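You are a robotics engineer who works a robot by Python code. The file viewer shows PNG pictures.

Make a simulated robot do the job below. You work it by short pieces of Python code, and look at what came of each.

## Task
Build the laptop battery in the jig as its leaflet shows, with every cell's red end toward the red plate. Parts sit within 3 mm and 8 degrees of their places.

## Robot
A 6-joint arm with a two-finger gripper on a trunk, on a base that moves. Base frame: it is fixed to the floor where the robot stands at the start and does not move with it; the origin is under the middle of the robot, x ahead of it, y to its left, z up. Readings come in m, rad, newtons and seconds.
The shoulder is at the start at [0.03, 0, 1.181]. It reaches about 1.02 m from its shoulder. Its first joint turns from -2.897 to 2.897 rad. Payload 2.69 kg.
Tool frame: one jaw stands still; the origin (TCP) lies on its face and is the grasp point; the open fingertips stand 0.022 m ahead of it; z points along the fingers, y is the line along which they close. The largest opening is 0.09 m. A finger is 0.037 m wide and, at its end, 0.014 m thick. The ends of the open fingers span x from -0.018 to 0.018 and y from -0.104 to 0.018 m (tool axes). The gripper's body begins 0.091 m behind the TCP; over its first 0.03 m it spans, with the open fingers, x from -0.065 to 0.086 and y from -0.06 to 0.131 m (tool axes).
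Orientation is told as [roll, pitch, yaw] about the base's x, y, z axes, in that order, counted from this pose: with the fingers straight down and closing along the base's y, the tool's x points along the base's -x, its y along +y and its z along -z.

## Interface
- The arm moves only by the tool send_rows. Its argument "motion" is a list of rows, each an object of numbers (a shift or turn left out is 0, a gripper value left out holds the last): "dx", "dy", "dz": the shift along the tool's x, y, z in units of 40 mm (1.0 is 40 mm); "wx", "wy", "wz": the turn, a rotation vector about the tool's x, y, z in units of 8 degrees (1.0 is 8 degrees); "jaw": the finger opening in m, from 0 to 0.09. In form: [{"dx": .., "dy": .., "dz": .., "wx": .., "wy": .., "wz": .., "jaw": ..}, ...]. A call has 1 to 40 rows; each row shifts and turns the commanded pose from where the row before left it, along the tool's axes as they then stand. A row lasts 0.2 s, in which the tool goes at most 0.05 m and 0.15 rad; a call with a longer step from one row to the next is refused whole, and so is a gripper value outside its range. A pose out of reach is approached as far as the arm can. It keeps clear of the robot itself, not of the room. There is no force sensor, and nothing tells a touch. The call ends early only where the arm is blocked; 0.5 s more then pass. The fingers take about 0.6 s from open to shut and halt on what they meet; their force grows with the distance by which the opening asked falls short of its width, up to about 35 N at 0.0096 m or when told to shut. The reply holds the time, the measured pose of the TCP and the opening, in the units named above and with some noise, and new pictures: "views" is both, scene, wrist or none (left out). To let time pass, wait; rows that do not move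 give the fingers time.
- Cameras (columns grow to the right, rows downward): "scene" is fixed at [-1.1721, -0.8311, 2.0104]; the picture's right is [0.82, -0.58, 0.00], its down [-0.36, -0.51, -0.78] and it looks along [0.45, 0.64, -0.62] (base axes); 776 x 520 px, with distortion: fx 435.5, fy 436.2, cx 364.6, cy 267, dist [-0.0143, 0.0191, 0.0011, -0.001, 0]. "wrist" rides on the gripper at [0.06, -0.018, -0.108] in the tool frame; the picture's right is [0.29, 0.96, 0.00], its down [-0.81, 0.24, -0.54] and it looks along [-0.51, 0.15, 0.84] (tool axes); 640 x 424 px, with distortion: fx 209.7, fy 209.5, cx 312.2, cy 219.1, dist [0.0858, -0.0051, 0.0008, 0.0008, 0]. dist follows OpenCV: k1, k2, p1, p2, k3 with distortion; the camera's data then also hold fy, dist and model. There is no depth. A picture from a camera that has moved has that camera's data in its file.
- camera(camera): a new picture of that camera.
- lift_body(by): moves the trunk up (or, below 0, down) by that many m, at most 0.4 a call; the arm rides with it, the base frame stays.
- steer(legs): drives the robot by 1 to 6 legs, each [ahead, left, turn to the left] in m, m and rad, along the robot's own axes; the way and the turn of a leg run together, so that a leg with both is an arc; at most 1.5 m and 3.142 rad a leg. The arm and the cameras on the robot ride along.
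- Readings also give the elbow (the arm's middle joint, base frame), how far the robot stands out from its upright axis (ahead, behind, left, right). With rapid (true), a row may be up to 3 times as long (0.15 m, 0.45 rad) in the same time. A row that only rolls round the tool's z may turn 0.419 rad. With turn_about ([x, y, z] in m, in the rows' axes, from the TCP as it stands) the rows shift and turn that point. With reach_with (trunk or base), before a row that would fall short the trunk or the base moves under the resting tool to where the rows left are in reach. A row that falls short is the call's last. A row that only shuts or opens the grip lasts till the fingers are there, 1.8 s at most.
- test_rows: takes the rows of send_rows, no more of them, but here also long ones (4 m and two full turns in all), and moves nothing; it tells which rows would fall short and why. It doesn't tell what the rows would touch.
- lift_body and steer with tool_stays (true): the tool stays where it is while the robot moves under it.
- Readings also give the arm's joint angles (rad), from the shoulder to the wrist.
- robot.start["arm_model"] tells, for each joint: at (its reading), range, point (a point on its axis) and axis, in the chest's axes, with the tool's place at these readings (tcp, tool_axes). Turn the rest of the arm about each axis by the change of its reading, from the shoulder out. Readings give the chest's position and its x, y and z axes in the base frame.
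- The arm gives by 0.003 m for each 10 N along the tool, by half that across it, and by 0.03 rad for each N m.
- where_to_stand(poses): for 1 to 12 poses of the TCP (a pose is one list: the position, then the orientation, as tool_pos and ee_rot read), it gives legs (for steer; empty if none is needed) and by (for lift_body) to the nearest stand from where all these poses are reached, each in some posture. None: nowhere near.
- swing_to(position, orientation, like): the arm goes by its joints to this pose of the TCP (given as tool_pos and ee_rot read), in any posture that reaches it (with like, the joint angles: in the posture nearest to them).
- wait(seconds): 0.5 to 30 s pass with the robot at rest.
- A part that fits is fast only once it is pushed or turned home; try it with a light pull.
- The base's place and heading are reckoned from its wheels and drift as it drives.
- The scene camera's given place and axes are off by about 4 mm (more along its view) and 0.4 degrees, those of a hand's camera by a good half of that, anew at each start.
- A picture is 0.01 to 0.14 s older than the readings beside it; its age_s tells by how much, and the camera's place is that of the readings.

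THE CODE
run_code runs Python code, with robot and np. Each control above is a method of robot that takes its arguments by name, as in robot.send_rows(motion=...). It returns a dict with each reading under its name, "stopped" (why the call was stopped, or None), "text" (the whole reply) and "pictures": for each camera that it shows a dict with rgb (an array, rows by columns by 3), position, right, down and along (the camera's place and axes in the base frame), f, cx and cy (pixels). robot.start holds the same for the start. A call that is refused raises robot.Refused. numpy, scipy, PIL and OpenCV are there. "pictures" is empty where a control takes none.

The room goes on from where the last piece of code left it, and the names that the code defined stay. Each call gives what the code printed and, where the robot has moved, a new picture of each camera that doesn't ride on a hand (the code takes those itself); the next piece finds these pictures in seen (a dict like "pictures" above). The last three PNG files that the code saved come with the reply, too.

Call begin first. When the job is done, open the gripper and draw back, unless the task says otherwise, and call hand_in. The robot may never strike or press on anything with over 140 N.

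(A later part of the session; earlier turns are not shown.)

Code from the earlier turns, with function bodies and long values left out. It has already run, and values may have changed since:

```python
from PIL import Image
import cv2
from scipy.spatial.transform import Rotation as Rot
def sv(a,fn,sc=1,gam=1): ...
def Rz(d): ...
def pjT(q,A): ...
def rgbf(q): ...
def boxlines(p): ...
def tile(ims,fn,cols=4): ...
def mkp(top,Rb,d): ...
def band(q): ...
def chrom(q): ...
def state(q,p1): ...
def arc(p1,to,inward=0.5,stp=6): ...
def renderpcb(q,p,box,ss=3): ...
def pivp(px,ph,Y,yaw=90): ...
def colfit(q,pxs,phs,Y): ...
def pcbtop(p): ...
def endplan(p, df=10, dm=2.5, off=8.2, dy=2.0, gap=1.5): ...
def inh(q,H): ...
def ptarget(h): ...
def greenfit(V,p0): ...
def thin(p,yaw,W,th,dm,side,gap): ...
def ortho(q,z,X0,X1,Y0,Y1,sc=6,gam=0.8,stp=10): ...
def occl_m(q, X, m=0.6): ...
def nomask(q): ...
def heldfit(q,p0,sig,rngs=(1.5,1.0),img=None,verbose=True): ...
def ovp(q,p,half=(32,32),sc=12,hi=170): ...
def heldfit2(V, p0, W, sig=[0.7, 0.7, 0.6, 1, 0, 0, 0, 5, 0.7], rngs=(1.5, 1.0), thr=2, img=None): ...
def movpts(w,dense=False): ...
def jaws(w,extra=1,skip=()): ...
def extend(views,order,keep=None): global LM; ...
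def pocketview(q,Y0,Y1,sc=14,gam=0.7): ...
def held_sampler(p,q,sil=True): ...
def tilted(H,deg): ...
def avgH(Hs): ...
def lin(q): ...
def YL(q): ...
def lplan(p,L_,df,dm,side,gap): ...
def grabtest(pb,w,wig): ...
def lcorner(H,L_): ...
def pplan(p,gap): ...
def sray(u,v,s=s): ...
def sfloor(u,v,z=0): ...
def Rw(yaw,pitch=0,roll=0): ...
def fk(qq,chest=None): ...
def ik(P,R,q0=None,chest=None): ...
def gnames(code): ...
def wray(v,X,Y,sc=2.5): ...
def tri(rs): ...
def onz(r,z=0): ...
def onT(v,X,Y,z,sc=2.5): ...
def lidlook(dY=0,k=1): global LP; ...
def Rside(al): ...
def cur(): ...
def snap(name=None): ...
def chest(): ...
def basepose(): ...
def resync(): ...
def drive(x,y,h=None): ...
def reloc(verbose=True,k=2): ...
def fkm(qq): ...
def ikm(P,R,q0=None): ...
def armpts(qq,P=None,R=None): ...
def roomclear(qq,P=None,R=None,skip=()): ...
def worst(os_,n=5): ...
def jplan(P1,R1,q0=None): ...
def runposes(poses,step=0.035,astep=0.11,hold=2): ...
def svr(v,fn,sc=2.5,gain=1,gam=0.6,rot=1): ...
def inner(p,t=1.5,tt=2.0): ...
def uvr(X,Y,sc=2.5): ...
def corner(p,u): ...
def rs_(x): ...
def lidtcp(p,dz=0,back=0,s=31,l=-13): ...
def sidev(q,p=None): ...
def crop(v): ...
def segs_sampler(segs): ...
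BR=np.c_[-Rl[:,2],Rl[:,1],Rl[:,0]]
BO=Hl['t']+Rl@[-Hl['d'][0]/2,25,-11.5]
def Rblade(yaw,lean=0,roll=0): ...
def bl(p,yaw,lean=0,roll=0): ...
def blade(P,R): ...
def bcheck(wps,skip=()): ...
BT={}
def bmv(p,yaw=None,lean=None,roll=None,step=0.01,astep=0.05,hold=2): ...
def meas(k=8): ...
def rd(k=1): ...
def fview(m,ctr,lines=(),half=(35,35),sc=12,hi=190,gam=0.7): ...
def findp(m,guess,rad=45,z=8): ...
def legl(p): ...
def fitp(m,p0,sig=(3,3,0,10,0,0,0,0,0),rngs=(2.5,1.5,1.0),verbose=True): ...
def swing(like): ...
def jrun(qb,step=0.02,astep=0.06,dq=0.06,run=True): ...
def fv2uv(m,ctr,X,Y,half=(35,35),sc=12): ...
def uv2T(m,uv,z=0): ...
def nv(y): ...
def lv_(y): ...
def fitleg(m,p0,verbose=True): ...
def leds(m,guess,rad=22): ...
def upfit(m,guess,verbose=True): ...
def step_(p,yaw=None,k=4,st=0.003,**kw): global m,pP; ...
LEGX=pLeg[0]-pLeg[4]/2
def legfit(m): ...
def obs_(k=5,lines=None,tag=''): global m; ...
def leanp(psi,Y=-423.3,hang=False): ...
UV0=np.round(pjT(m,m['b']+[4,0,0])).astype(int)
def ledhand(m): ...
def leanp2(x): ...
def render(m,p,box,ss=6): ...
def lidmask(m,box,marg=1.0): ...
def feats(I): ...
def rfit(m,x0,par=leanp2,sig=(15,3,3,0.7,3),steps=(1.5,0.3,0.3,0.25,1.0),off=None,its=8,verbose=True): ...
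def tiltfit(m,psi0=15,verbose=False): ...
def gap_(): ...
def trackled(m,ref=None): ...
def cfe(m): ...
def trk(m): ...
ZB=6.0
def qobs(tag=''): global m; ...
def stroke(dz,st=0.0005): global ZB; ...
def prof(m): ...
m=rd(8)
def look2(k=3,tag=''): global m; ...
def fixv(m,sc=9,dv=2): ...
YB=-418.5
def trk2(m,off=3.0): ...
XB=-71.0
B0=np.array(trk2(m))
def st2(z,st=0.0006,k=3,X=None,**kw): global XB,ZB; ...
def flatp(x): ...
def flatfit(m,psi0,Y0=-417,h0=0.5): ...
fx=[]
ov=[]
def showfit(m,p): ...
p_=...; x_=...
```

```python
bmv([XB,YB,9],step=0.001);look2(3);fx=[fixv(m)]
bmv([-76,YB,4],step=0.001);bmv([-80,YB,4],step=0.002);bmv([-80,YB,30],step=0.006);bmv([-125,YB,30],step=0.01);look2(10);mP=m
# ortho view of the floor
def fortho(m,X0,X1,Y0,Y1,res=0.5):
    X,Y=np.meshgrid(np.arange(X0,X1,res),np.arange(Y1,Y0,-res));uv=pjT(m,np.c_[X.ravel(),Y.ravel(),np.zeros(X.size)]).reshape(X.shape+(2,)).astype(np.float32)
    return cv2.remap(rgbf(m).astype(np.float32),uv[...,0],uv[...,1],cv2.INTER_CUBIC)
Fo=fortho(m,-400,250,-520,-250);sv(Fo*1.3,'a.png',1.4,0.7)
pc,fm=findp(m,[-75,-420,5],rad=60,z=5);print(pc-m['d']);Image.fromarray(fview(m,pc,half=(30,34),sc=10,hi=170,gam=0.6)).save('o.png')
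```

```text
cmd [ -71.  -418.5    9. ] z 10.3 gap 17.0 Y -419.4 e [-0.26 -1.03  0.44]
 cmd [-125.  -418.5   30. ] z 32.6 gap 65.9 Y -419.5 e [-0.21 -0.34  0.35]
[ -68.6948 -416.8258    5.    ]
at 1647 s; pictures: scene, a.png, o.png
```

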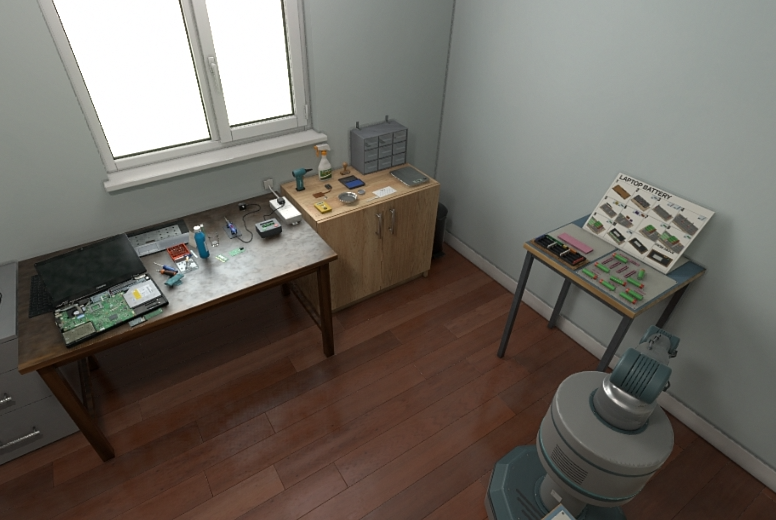

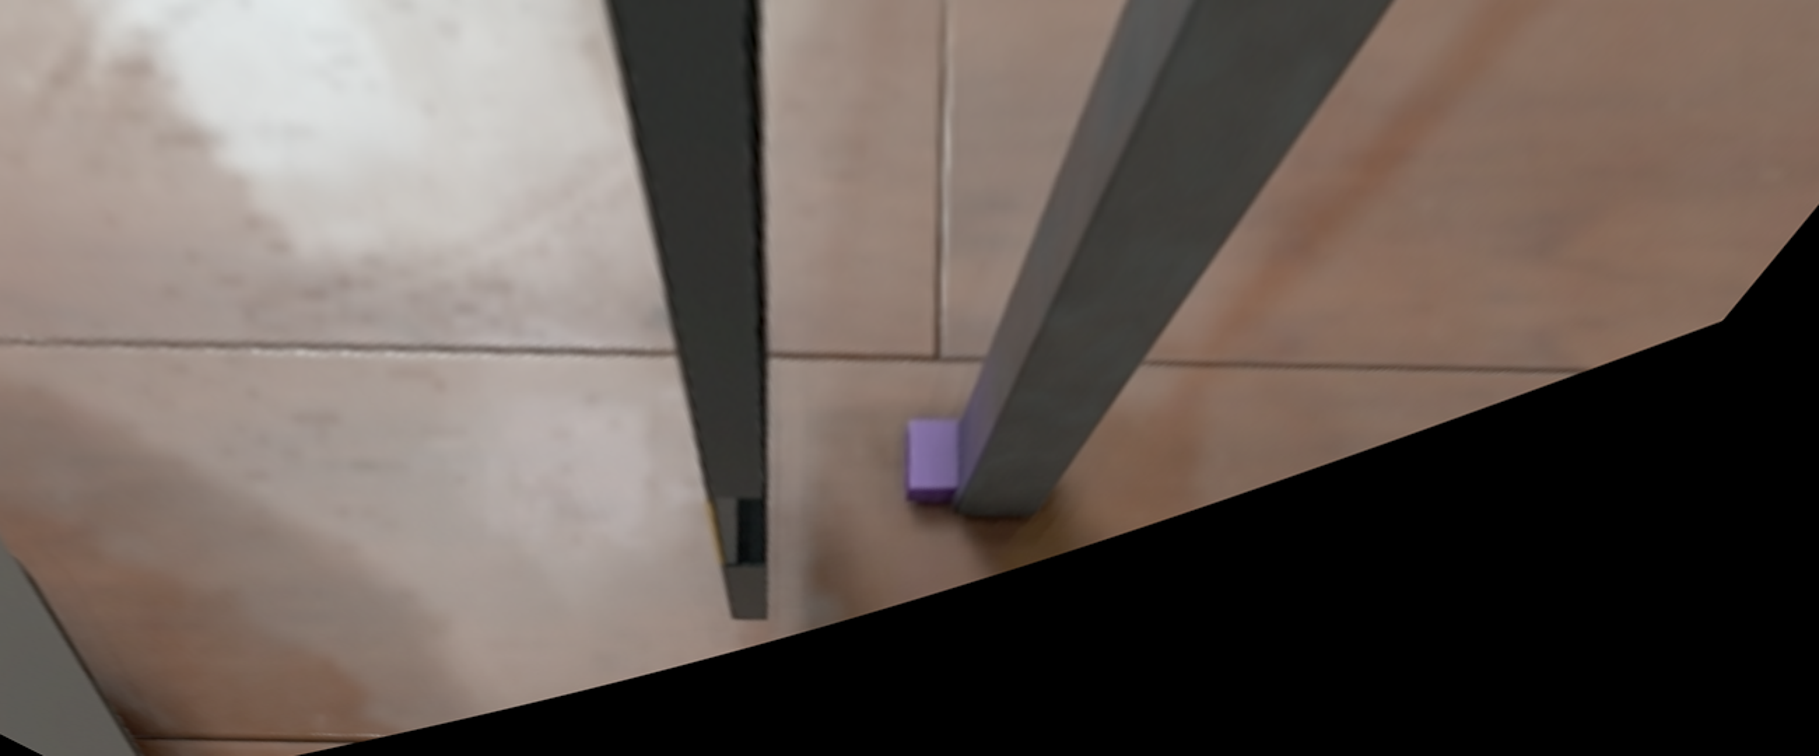

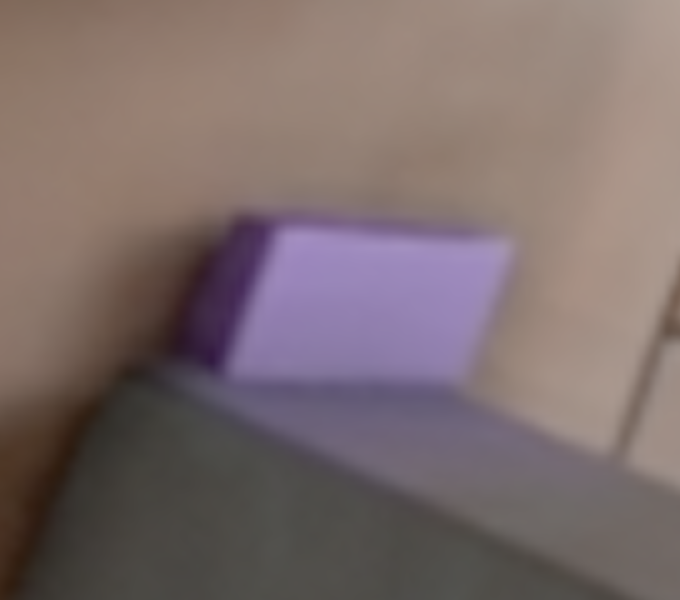

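```python
import inspect
print(BT,YB,XB,ZB,B0,UV0,BO,BR)
m=look2(3)
from PIL import Image
Image.fromarray(cv2.resize(np.clip(rgbf(m),0,255).astype(np.uint8),None,fx=2.5,fy=2.5,interpolation=cv2.INTER_CUBIC)).save('a.png')
Image.fromarray(fview(m,[-75,-417,8])).save('b.png')
```

```text
{'yaw': -0.3, 'lean': 0, 'roll': 0.35, 'p': array([-125. , -418.5,   30. ])} -418.5 -71.0 10 [ 80.625 102.   ] [313  85] [ 60.2873 -10.5748 180.1796] [[-0.0098 -0.8675 -0.4974]
 [-0.9999  0.0138 -0.0042]
 [ 0.0105  0.4973 -0.8675]]
 cmd [-125.  -418.5   30. ] z 32.6 gap 65.9 Y -419.5 e [-0.21 -0.34  0.35]
at 1647 s; pictures: a.png, b.png
```

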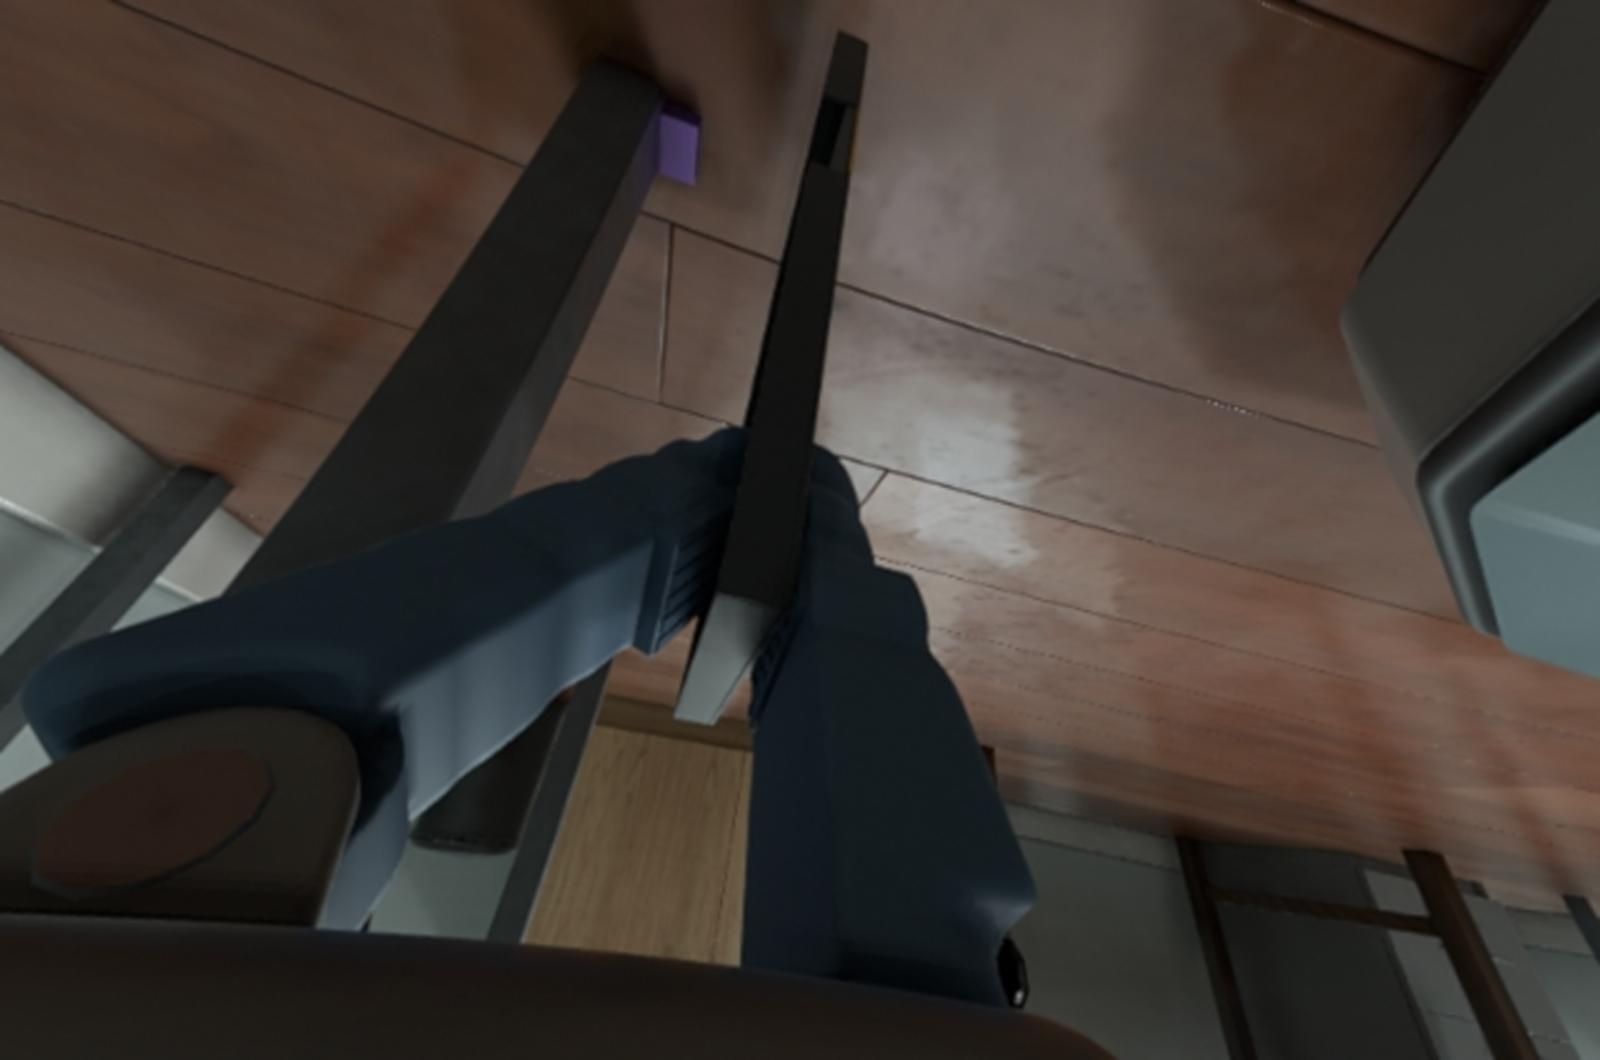

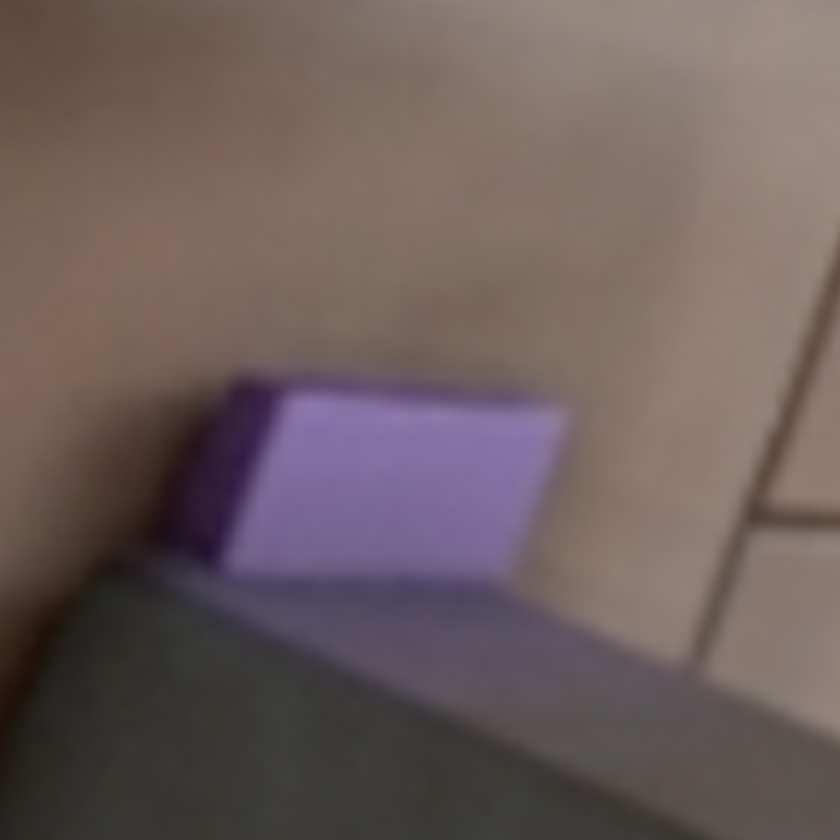

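```python
resync()
YB=-418.5
bmv([-100,YB,12],yaw=-1.2,lean=0,roll=0.3,step=0.004);look2(3)
fx=[]
def goz(X,zt,tol=0.4,n=2,**kw):
    z=BT['p'][2]+(zt-m['bb'][2])
    for i in range(n):
        bmv([X,YB,z],step=0.002,**kw);look2(3)
        if abs(m['bb'][2]-zt)<tol: break
        z+=zt-m['bb'][2]
goz(-84,7.3)
fx.append(fixv(m))
print(flatfit(m,0)[0].round(1))
Image.fromarray(fview(m,[-75,-417,8])).save('b.png')
```

```text
cmd [-100.  -418.5   12. ] z 10.2 gap 40.9 Y -418.3 e [-1.23 -0.04  0.3 ]
 cmd [ -84.  -418.5    9.1] z 8.9 gap 24.2 Y -417.9 e [-1.21  0.02  0.34]
 cmd [ -84.  -418.5    7.5] z 7.1 gap 23.4 Y -418.0 e [-1.18  0.04  0.26]
[  12.2    7.9 -422.3    2.    -6.2]
at 1652 s; pictures: scene, b.png
```

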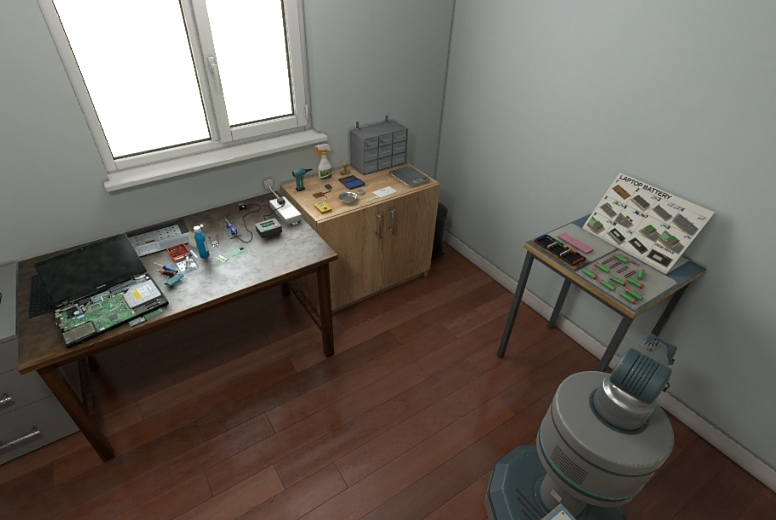

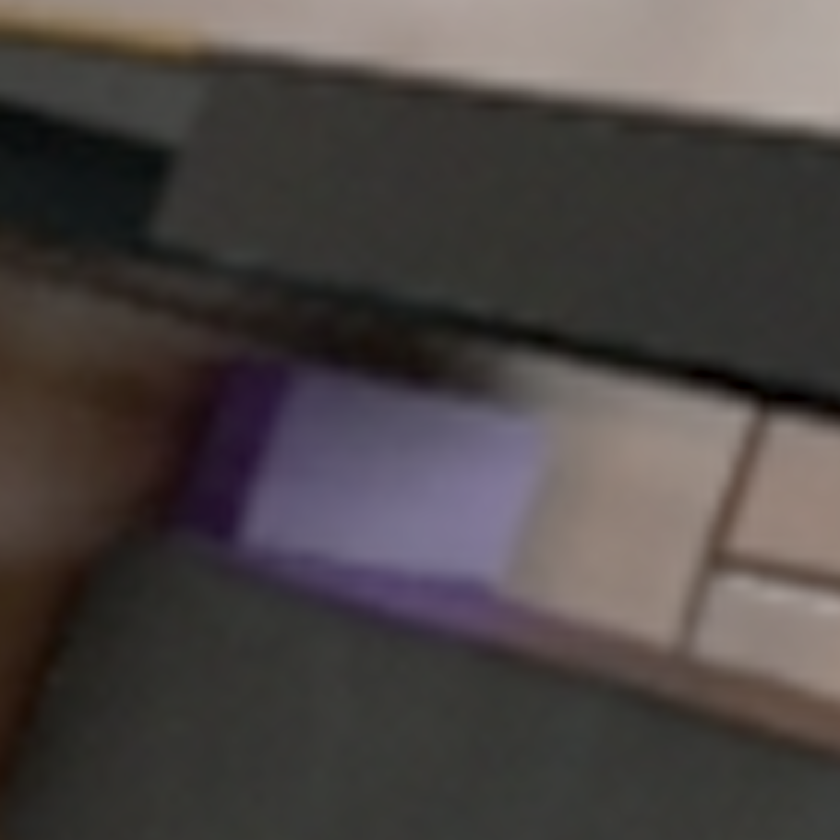

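```python
def V(m,psi=None,Y=-417,h=0):
    L=[] if psi is None else boxlines(flatp([psi,h,Y,0,0])+np.r_[m['d'],np.zeros(6)])
    return fview(m,np.array([-70,-417,8])+m['d'],L,half=(24,26),sc=10)
ims=[]
for X in(-79.5,-77.5,-76):
    bmv([X,YB,7.6],step=0.001);look2(3);ims.append(V(m))
ims.append(V(m,0))
tile(ims,'a.png',2)
```

```text
cmd [ -79.5 -418.5    7.6] z 7.2 gap 19.9 Y -419.1 e [-1.17 -0.08  0.29]
 cmd [ -77.5 -418.5    7.6] z 7.3 gap 17.7 Y -418.8 e [-1.21  0.09  0.31]
 cmd [ -76.  -418.5    7.6] z 7.4 gap 17.5 Y -419.7 e [-1.12 -0.24  0.29]
at 1656 s; pictures: scene, a.png
```

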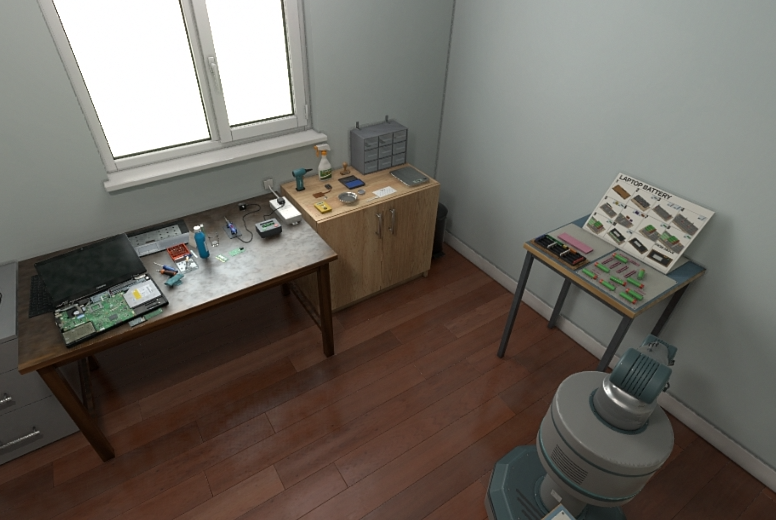

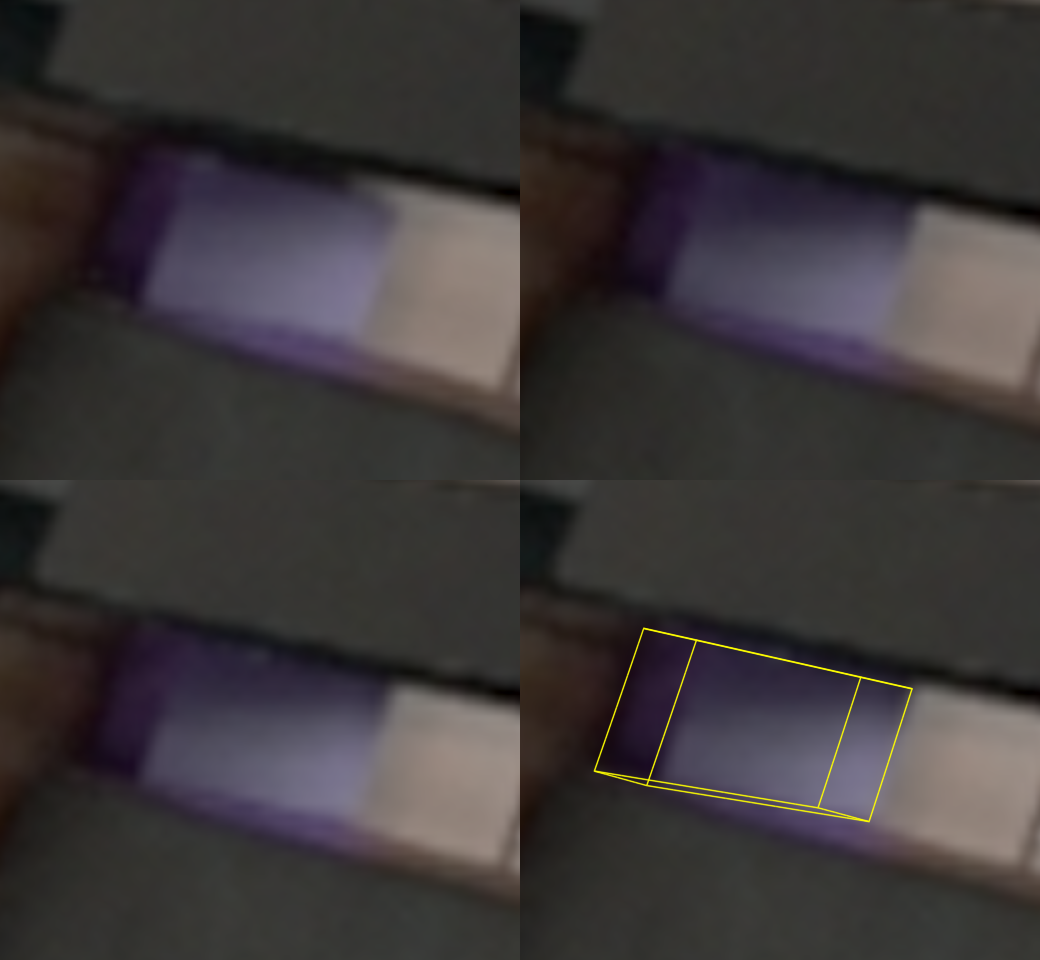

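```python
ims=[]
bmv([-74.7,YB,7.6],step=0.001);look2(3);ims.append(V(m))
bmv([-74.7,YB,12.0],step=0.0025);look2(3);ims.append(V(m))
bmv([-74.5,YB,14.5],step=0.002);look2(3);ims.append(V(m))
ims.append(V(m,28,-418.3))
tile(ims,'a.png',2)
```

```text
cmd [ -74.7 -418.5    7.6] z 6.4 gap 17.2 Y -419.1 e [-1.11 -0.32  0.18]
 cmd [ -74.7 -418.5   12. ] z 11.7 gap 17.0 Y -420.0 e [-1.12 -0.38  0.38]
 cmd [ -74.5 -418.5   14.5] z 12.9 gap 16.4 Y -418.9 e [-1.09 -0.26  0.35]
at 1658 s; pictures: scene, a.png
```

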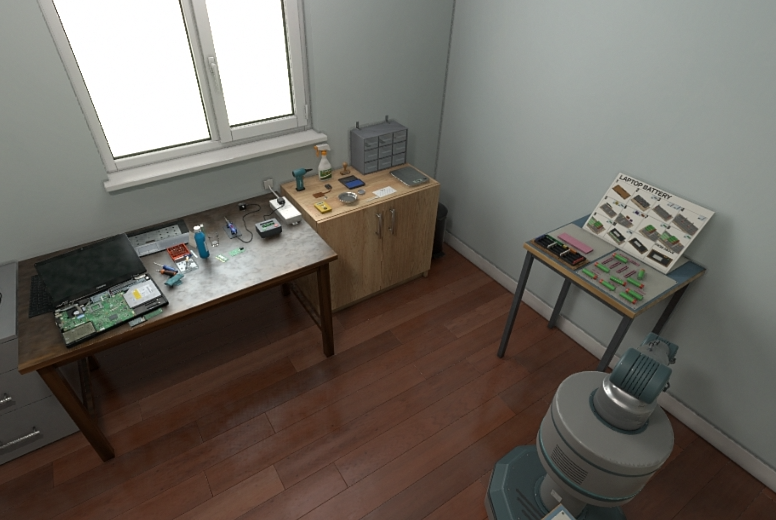

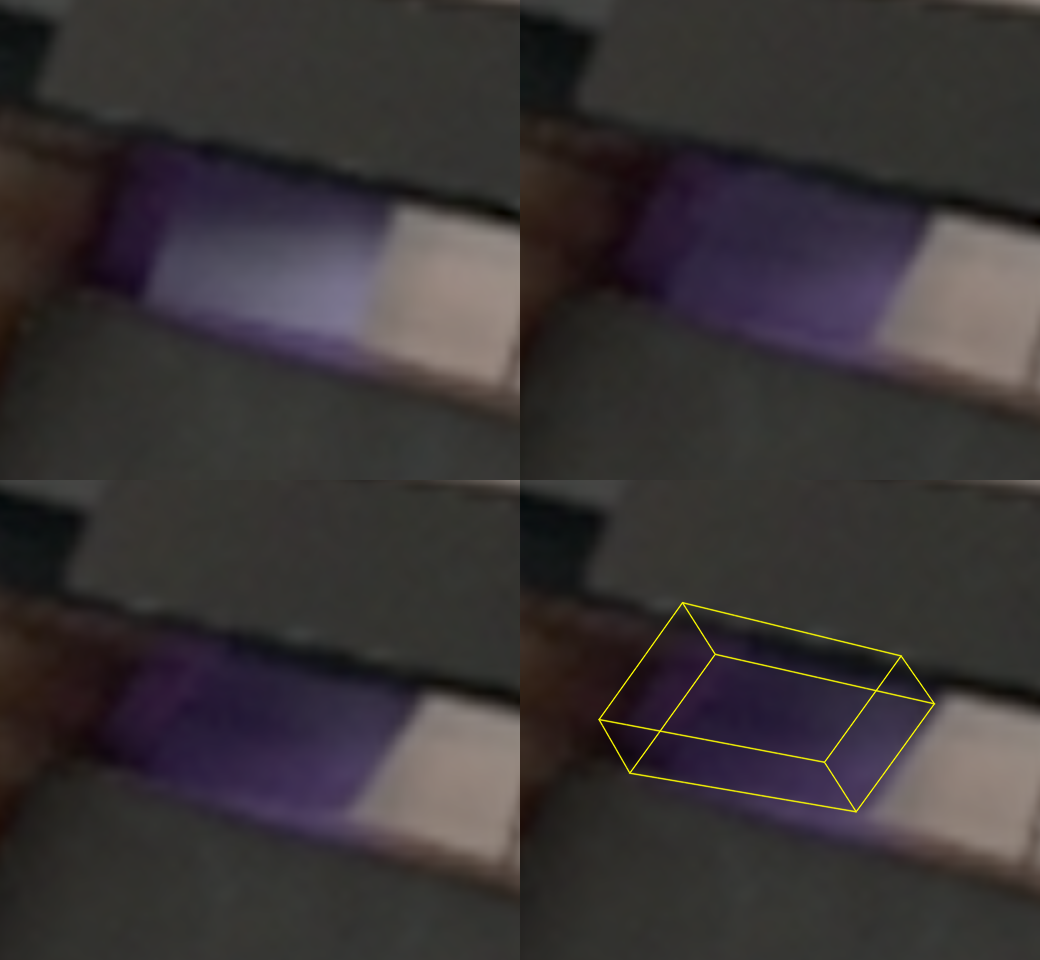

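```python
ims=[]
bmv([-73.2,YB,16.6],step=0.0015);look2(3);ims+=[V(m),V(m,38,-418.3)]
bmv([-71.8,YB,17.8],step=0.001);look2(3);ims+=[V(m),V(m,48,-418.3)]
tile(ims,'a.png',2)
```

```text
cmd [ -73.2 -418.5   16.6] z 15.1 gap 15.8 Y -419.0 e [-1.15 -0.18  0.28]
 cmd [ -71.8 -418.5   17.8] z 17.9 gap 13.1 Y -419.8 e [-1.18 -0.02  0.23]
at 1660 s; pictures: scene, a.png
```

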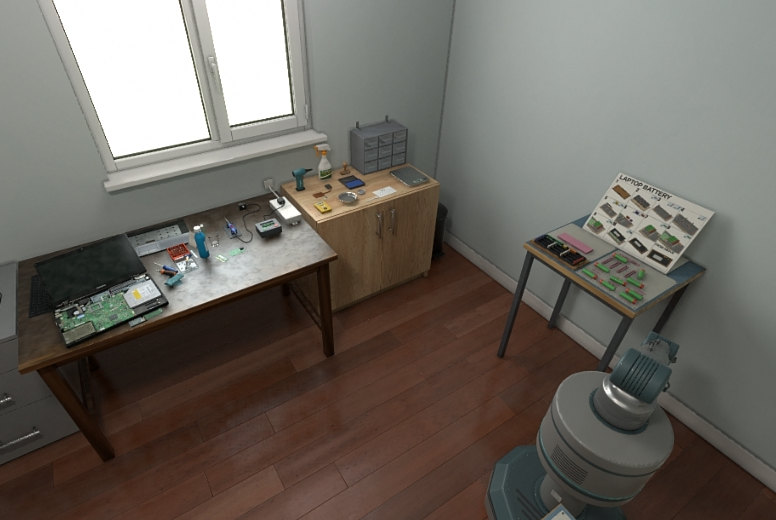

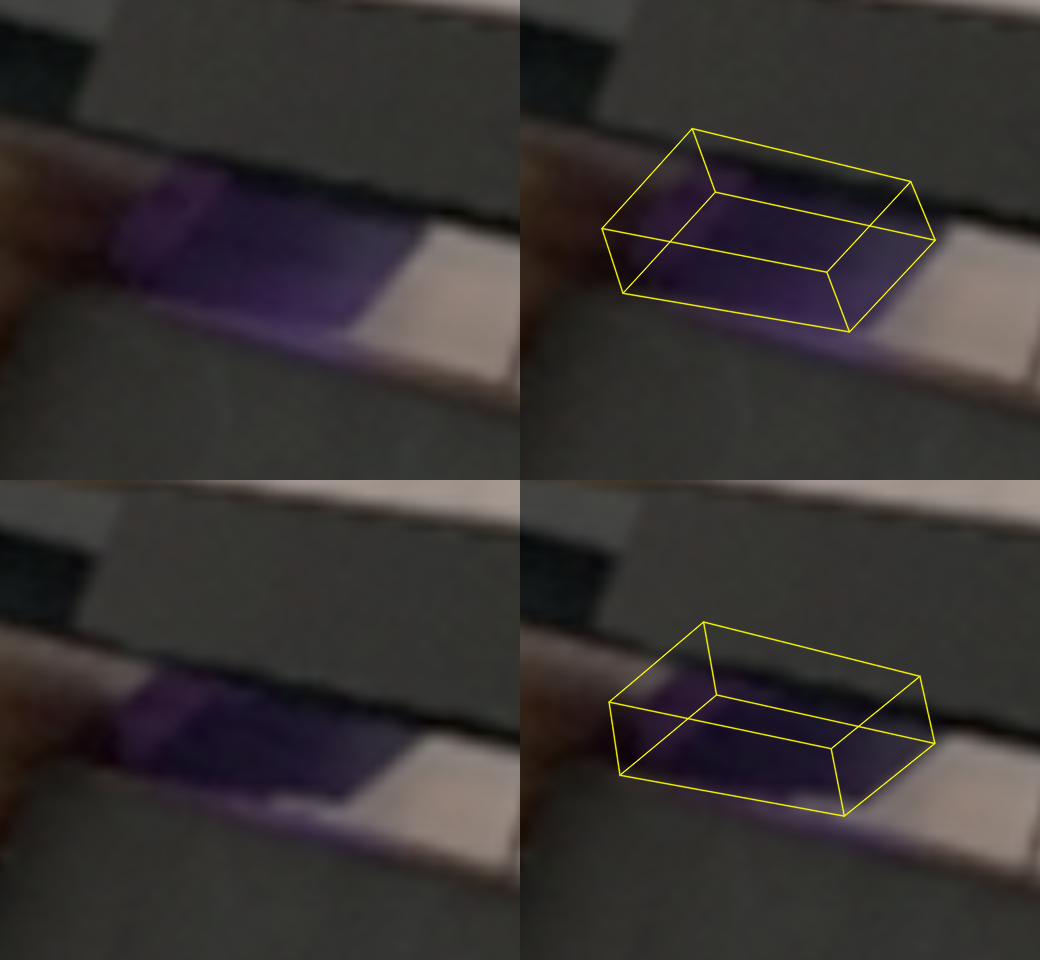

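```python
ims=[]
bmv([-70.8,YB,17.5],step=0.0005);look2(3);ims+=[V(m),V(m,55,-418.8)]
bmv([-69.9,YB,17.5],step=0.0005);look2(3);ims+=[V(m),V(m,60,-418.8)]
tile(ims,'a.png',2)
```

```text
cmd [ -70.8 -418.5   17.5] z 16.3 gap 12.3 Y -419.3 e [-1.13 -0.12  0.22]
 cmd [ -69.9 -418.5   17.5] z 16.3 gap 12.3 Y -419.5 e [-1.1 -0.1  0.3]
at 1662 s; pictures: scene, a.png
```

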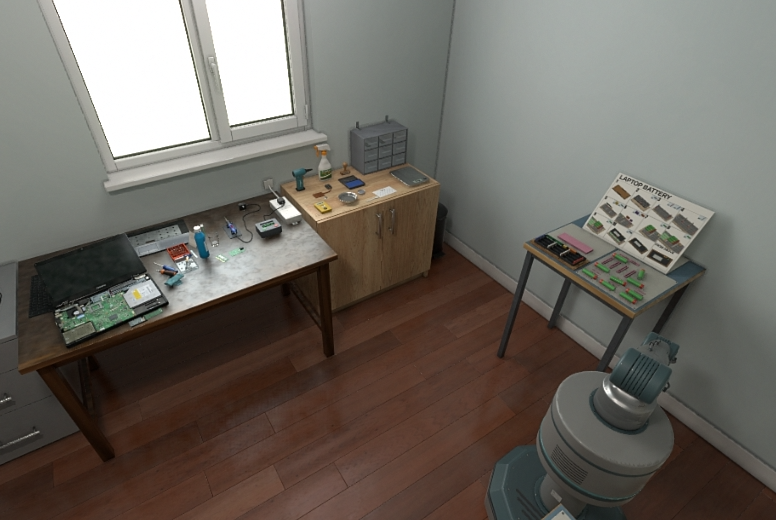

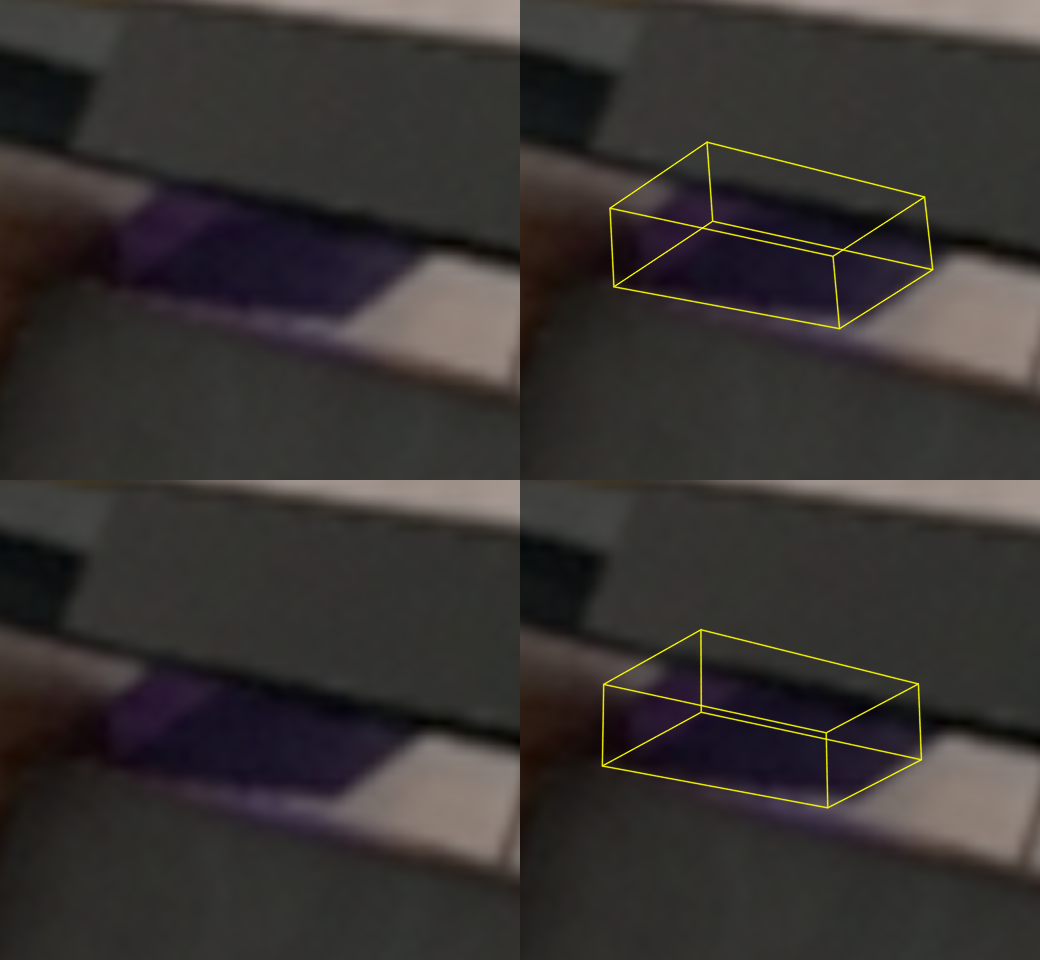

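```python
ims=[]
bmv([-69.9,YB,18.5],step=0.0005);look2(3);ims+=[V(m),V(m,55,-418.8)]
print(flatfit(m,52,-418.8)[0].round(1))
tile(ims,'a.png',2)
```

```text
cmd [ -69.9 -418.5   18.5] z 18.1 gap 10.8 Y -419.3 e [-1.13 -0.04  0.36]
[  30.8  -11.  -411.5    1.9   -5.5]
at 1663 s; pictures: scene, a.png
```

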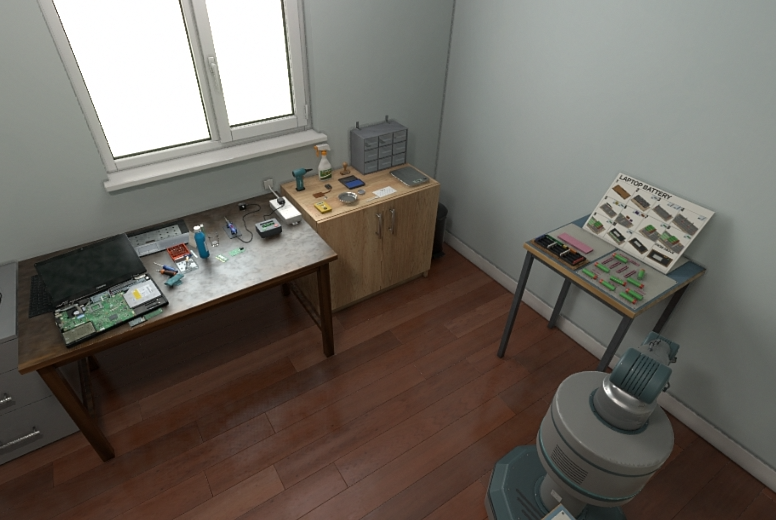

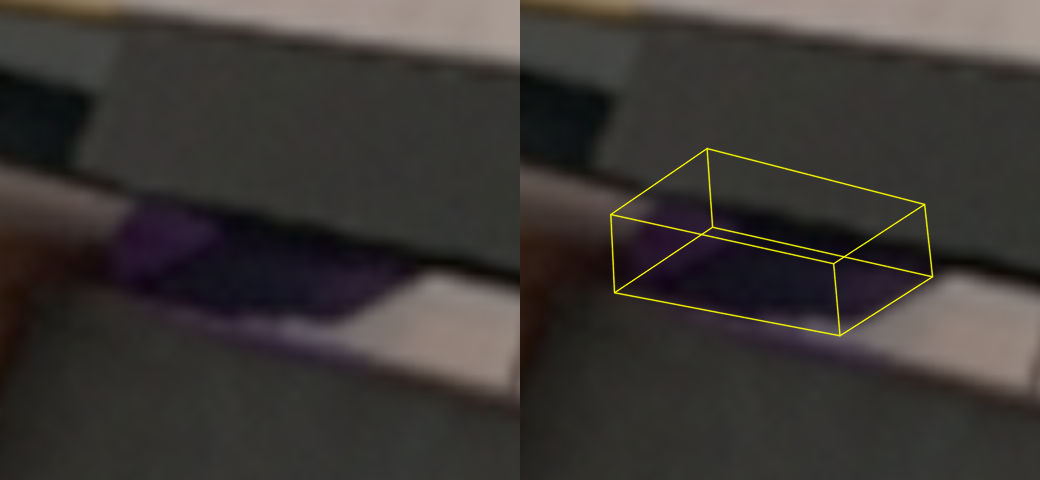

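```python
ims=[]
bmv([-68.9,YB,18.3],step=0.0004);look2(4);ims+=[V(m),V(m,62,-418.8)]
tile(ims,'a.png',2)
```

```text
cmd [ -68.9 -418.5   18.3] z 17.8 gap 9.4 Y -419.8 e [-1.11 -0.04  0.34]
at 1664 s; pictures: scene, a.png
```

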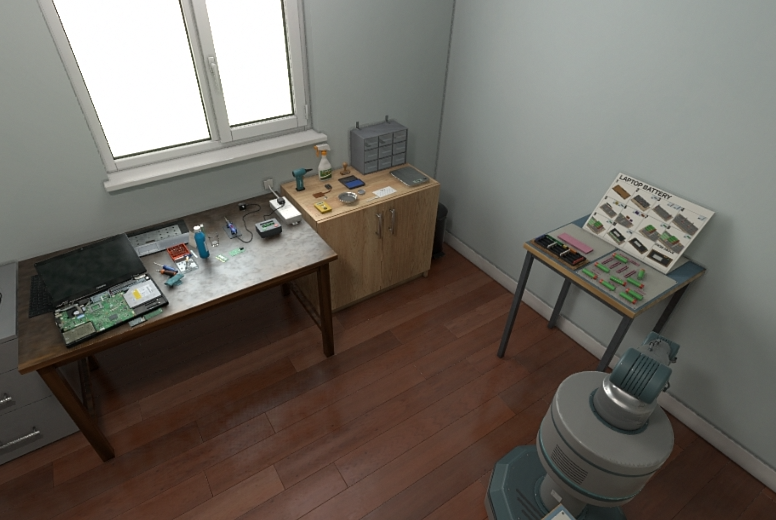

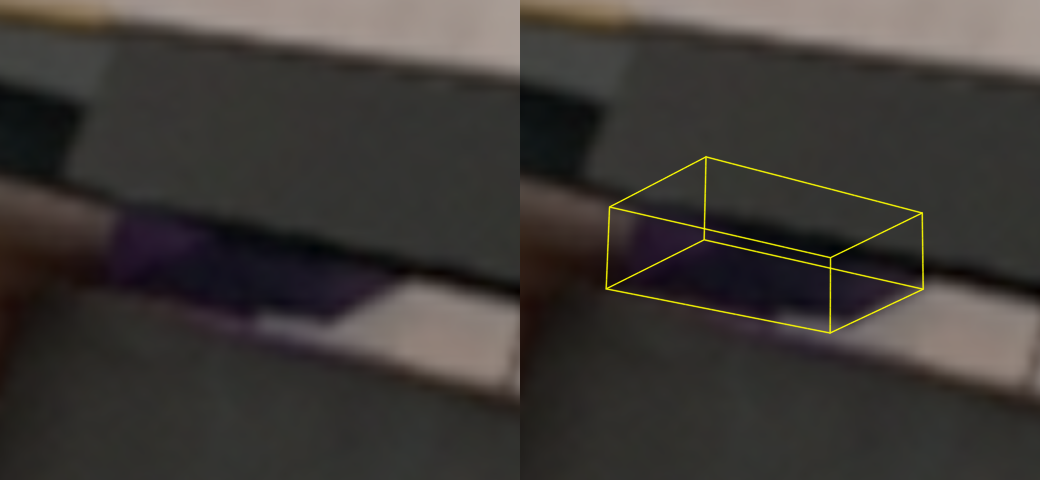

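```python
ims=[]
bmv([-68.9,YB,22],step=0.0008);look2(3);ims+=[V(m)]
bmv([-90,YB,25],step=0.004);look2(4);ims+=[V(m),V(m,62,-418.8)]
tile(ims,'a.png',2)
```

```text
cmd [ -68.9 -418.5   22. ] z 21.0 gap 10.8 Y -419.2 e [-1.13 -0.01  0.34]
 cmd [ -90.  -418.5   25. ] z 22.5 gap 30.6 Y -418.3 e [-1.1  -0.03  0.34]
at 1667 s; pictures: scene, a.png
```

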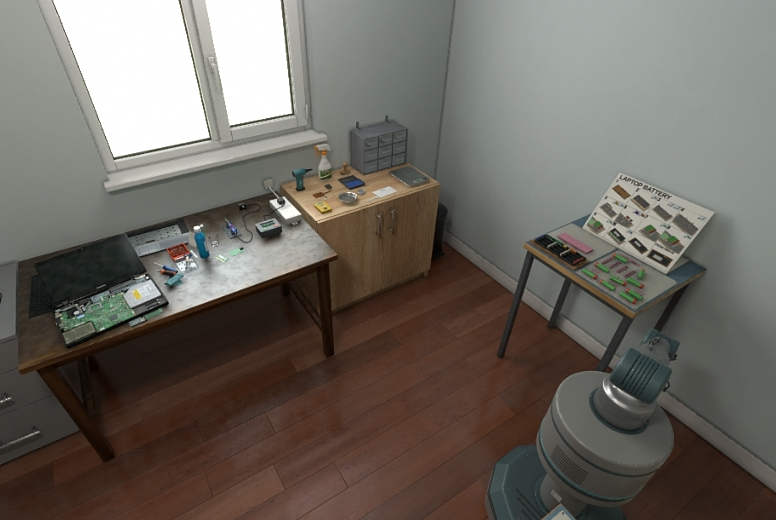

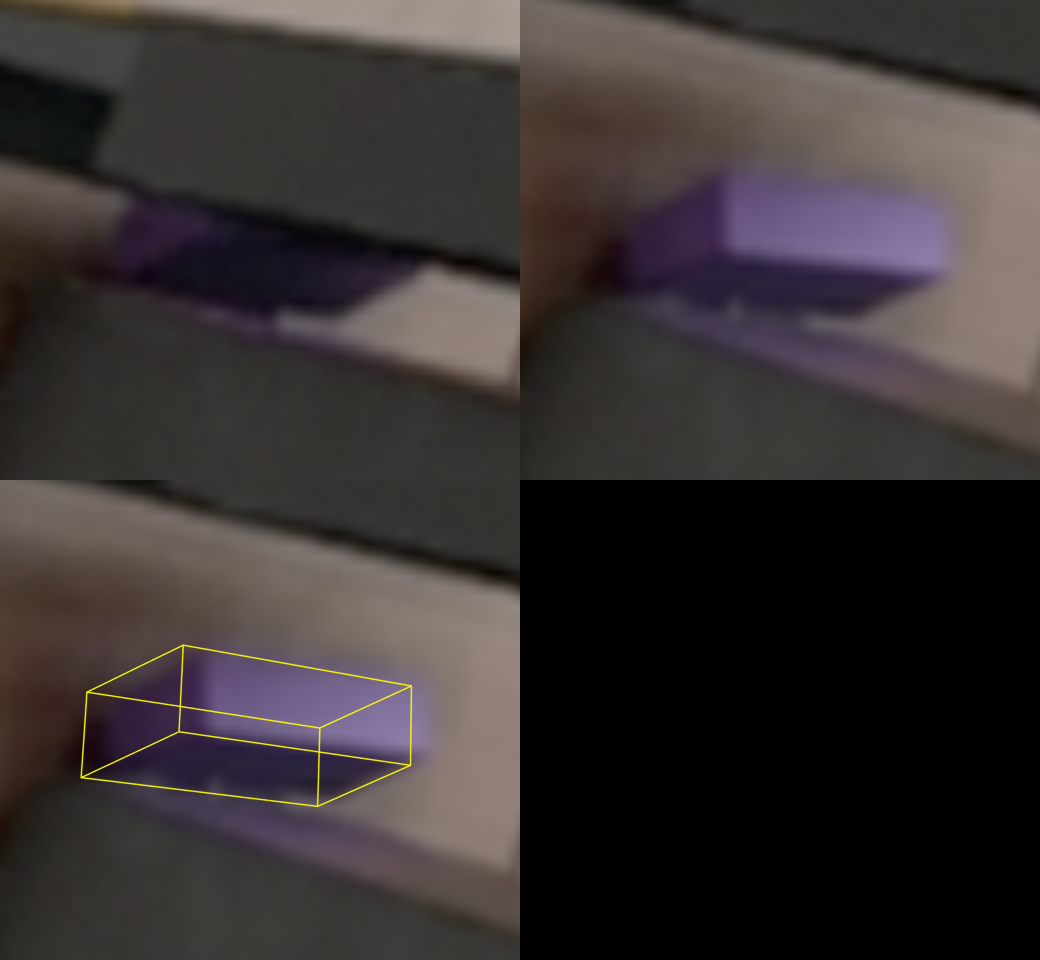

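```python
ims=[]
bmv([-90,YB,6],yaw=-1.8,lean=2,roll=0.3,step=0.003);look2(3)
goz(-86,0.9,tol=0.35,n=3);ims+=[V(m)]
ZB=BT['p'][2]
for X in (-79,-75,-72.5):
    bmv([X,YB,ZB],step=0.0012);look2(3);ims+=[V(m)]
tile(ims,'a.png',2)
```

```text
cmd [ -90.  -418.5    6. ] z 3.8 gap 29.7 Y -419.7 e [-1.51  2.14  0.31]
 cmd [ -86.  -418.5    3.1] z 1.0 gap 26.7 Y -419.0 e [-1.56  2.11  0.27]
 cmd [ -79.  -418.5    3.1] z 2.0 gap 20.5 Y -419.9 e [-1.5   2.03  0.34]
 cmd [ -75.  -418.5    3.1] z 0.5 gap 15.6 Y -417.8 e [-1.55  2.07  0.32]
 cmd [ -72.5 -418.5    3.1] z 1.3 gap 12.9 Y -418.4 e [-1.54  2.06  0.31]
at 1675 s; pictures: scene, a.png
```

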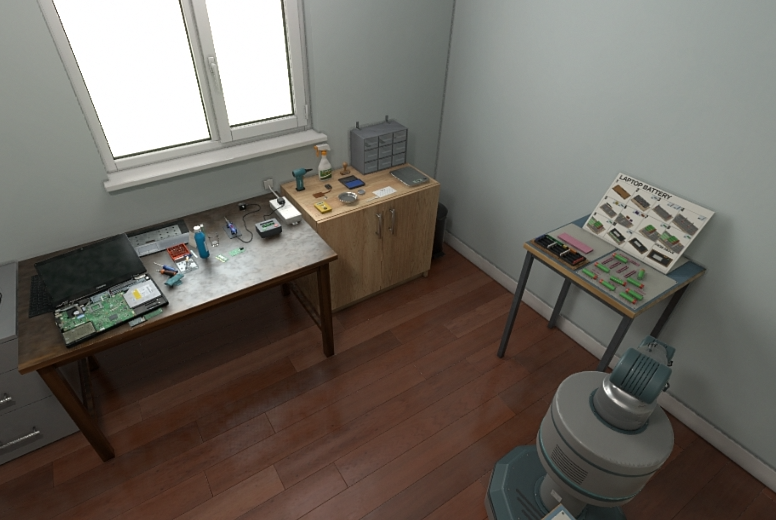

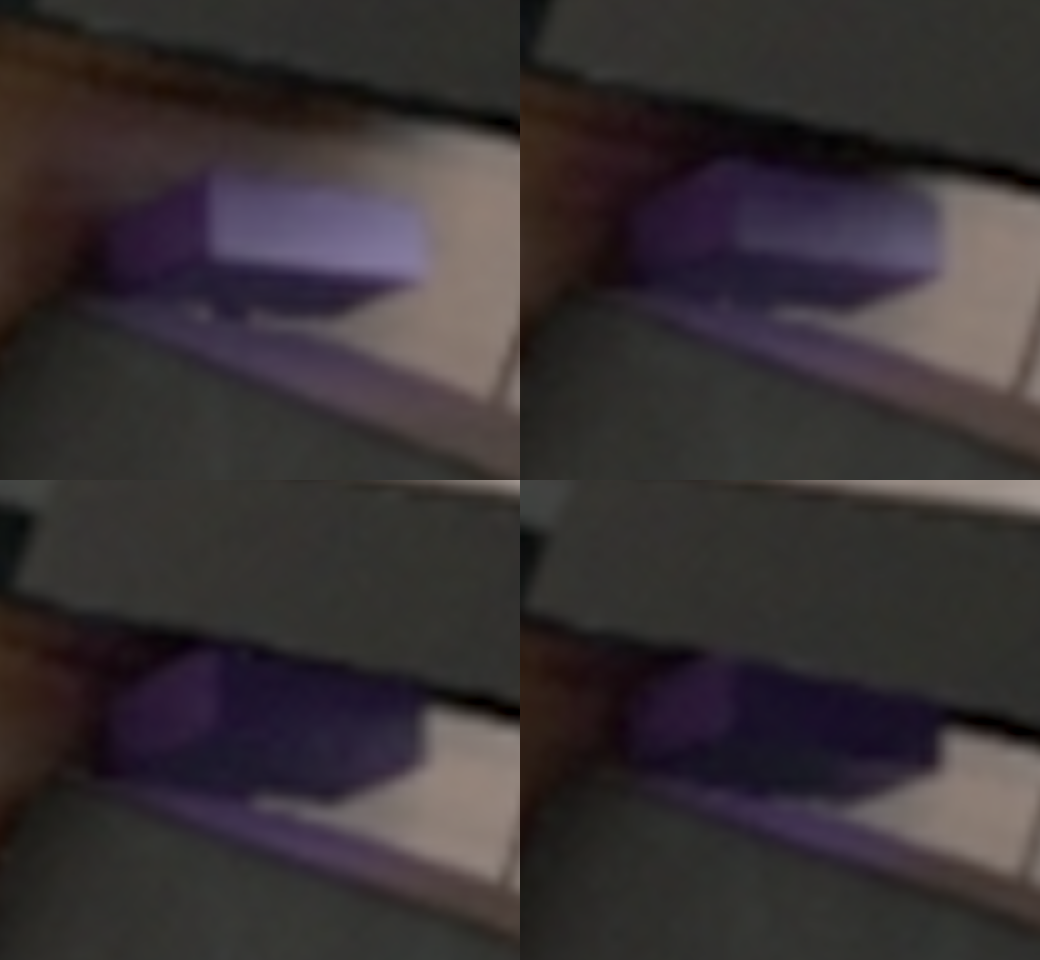

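```python
ims=[]
ZB=2.0
for X in (-72.0,-70.3,-68.6,-67):
    bmv([X,YB,ZB],step=0.0008);look2(3);ims+=[V(m)]
tile(ims,'a.png',2)
```

```text
cmd [ -72.  -418.5    2. ] z 1.3 gap 12.9 Y -418.7 e [-1.61  2.05  0.24]
 cmd [ -70.3 -418.5    2. ] z 0.7 gap 12.3 Y -419.9 e [-1.6   1.82  0.43]
 cmd [ -68.6 -418.5    2. ] z 0.4 gap 11.2 Y -420.3 e [-1.65  1.78  0.46]
 cmd [ -67.  -418.5    2. ] z 1.0 gap 10.5 Y -420.9 e [-1.65  1.7   0.41]
at 1679 s; pictures: scene, a.png
```

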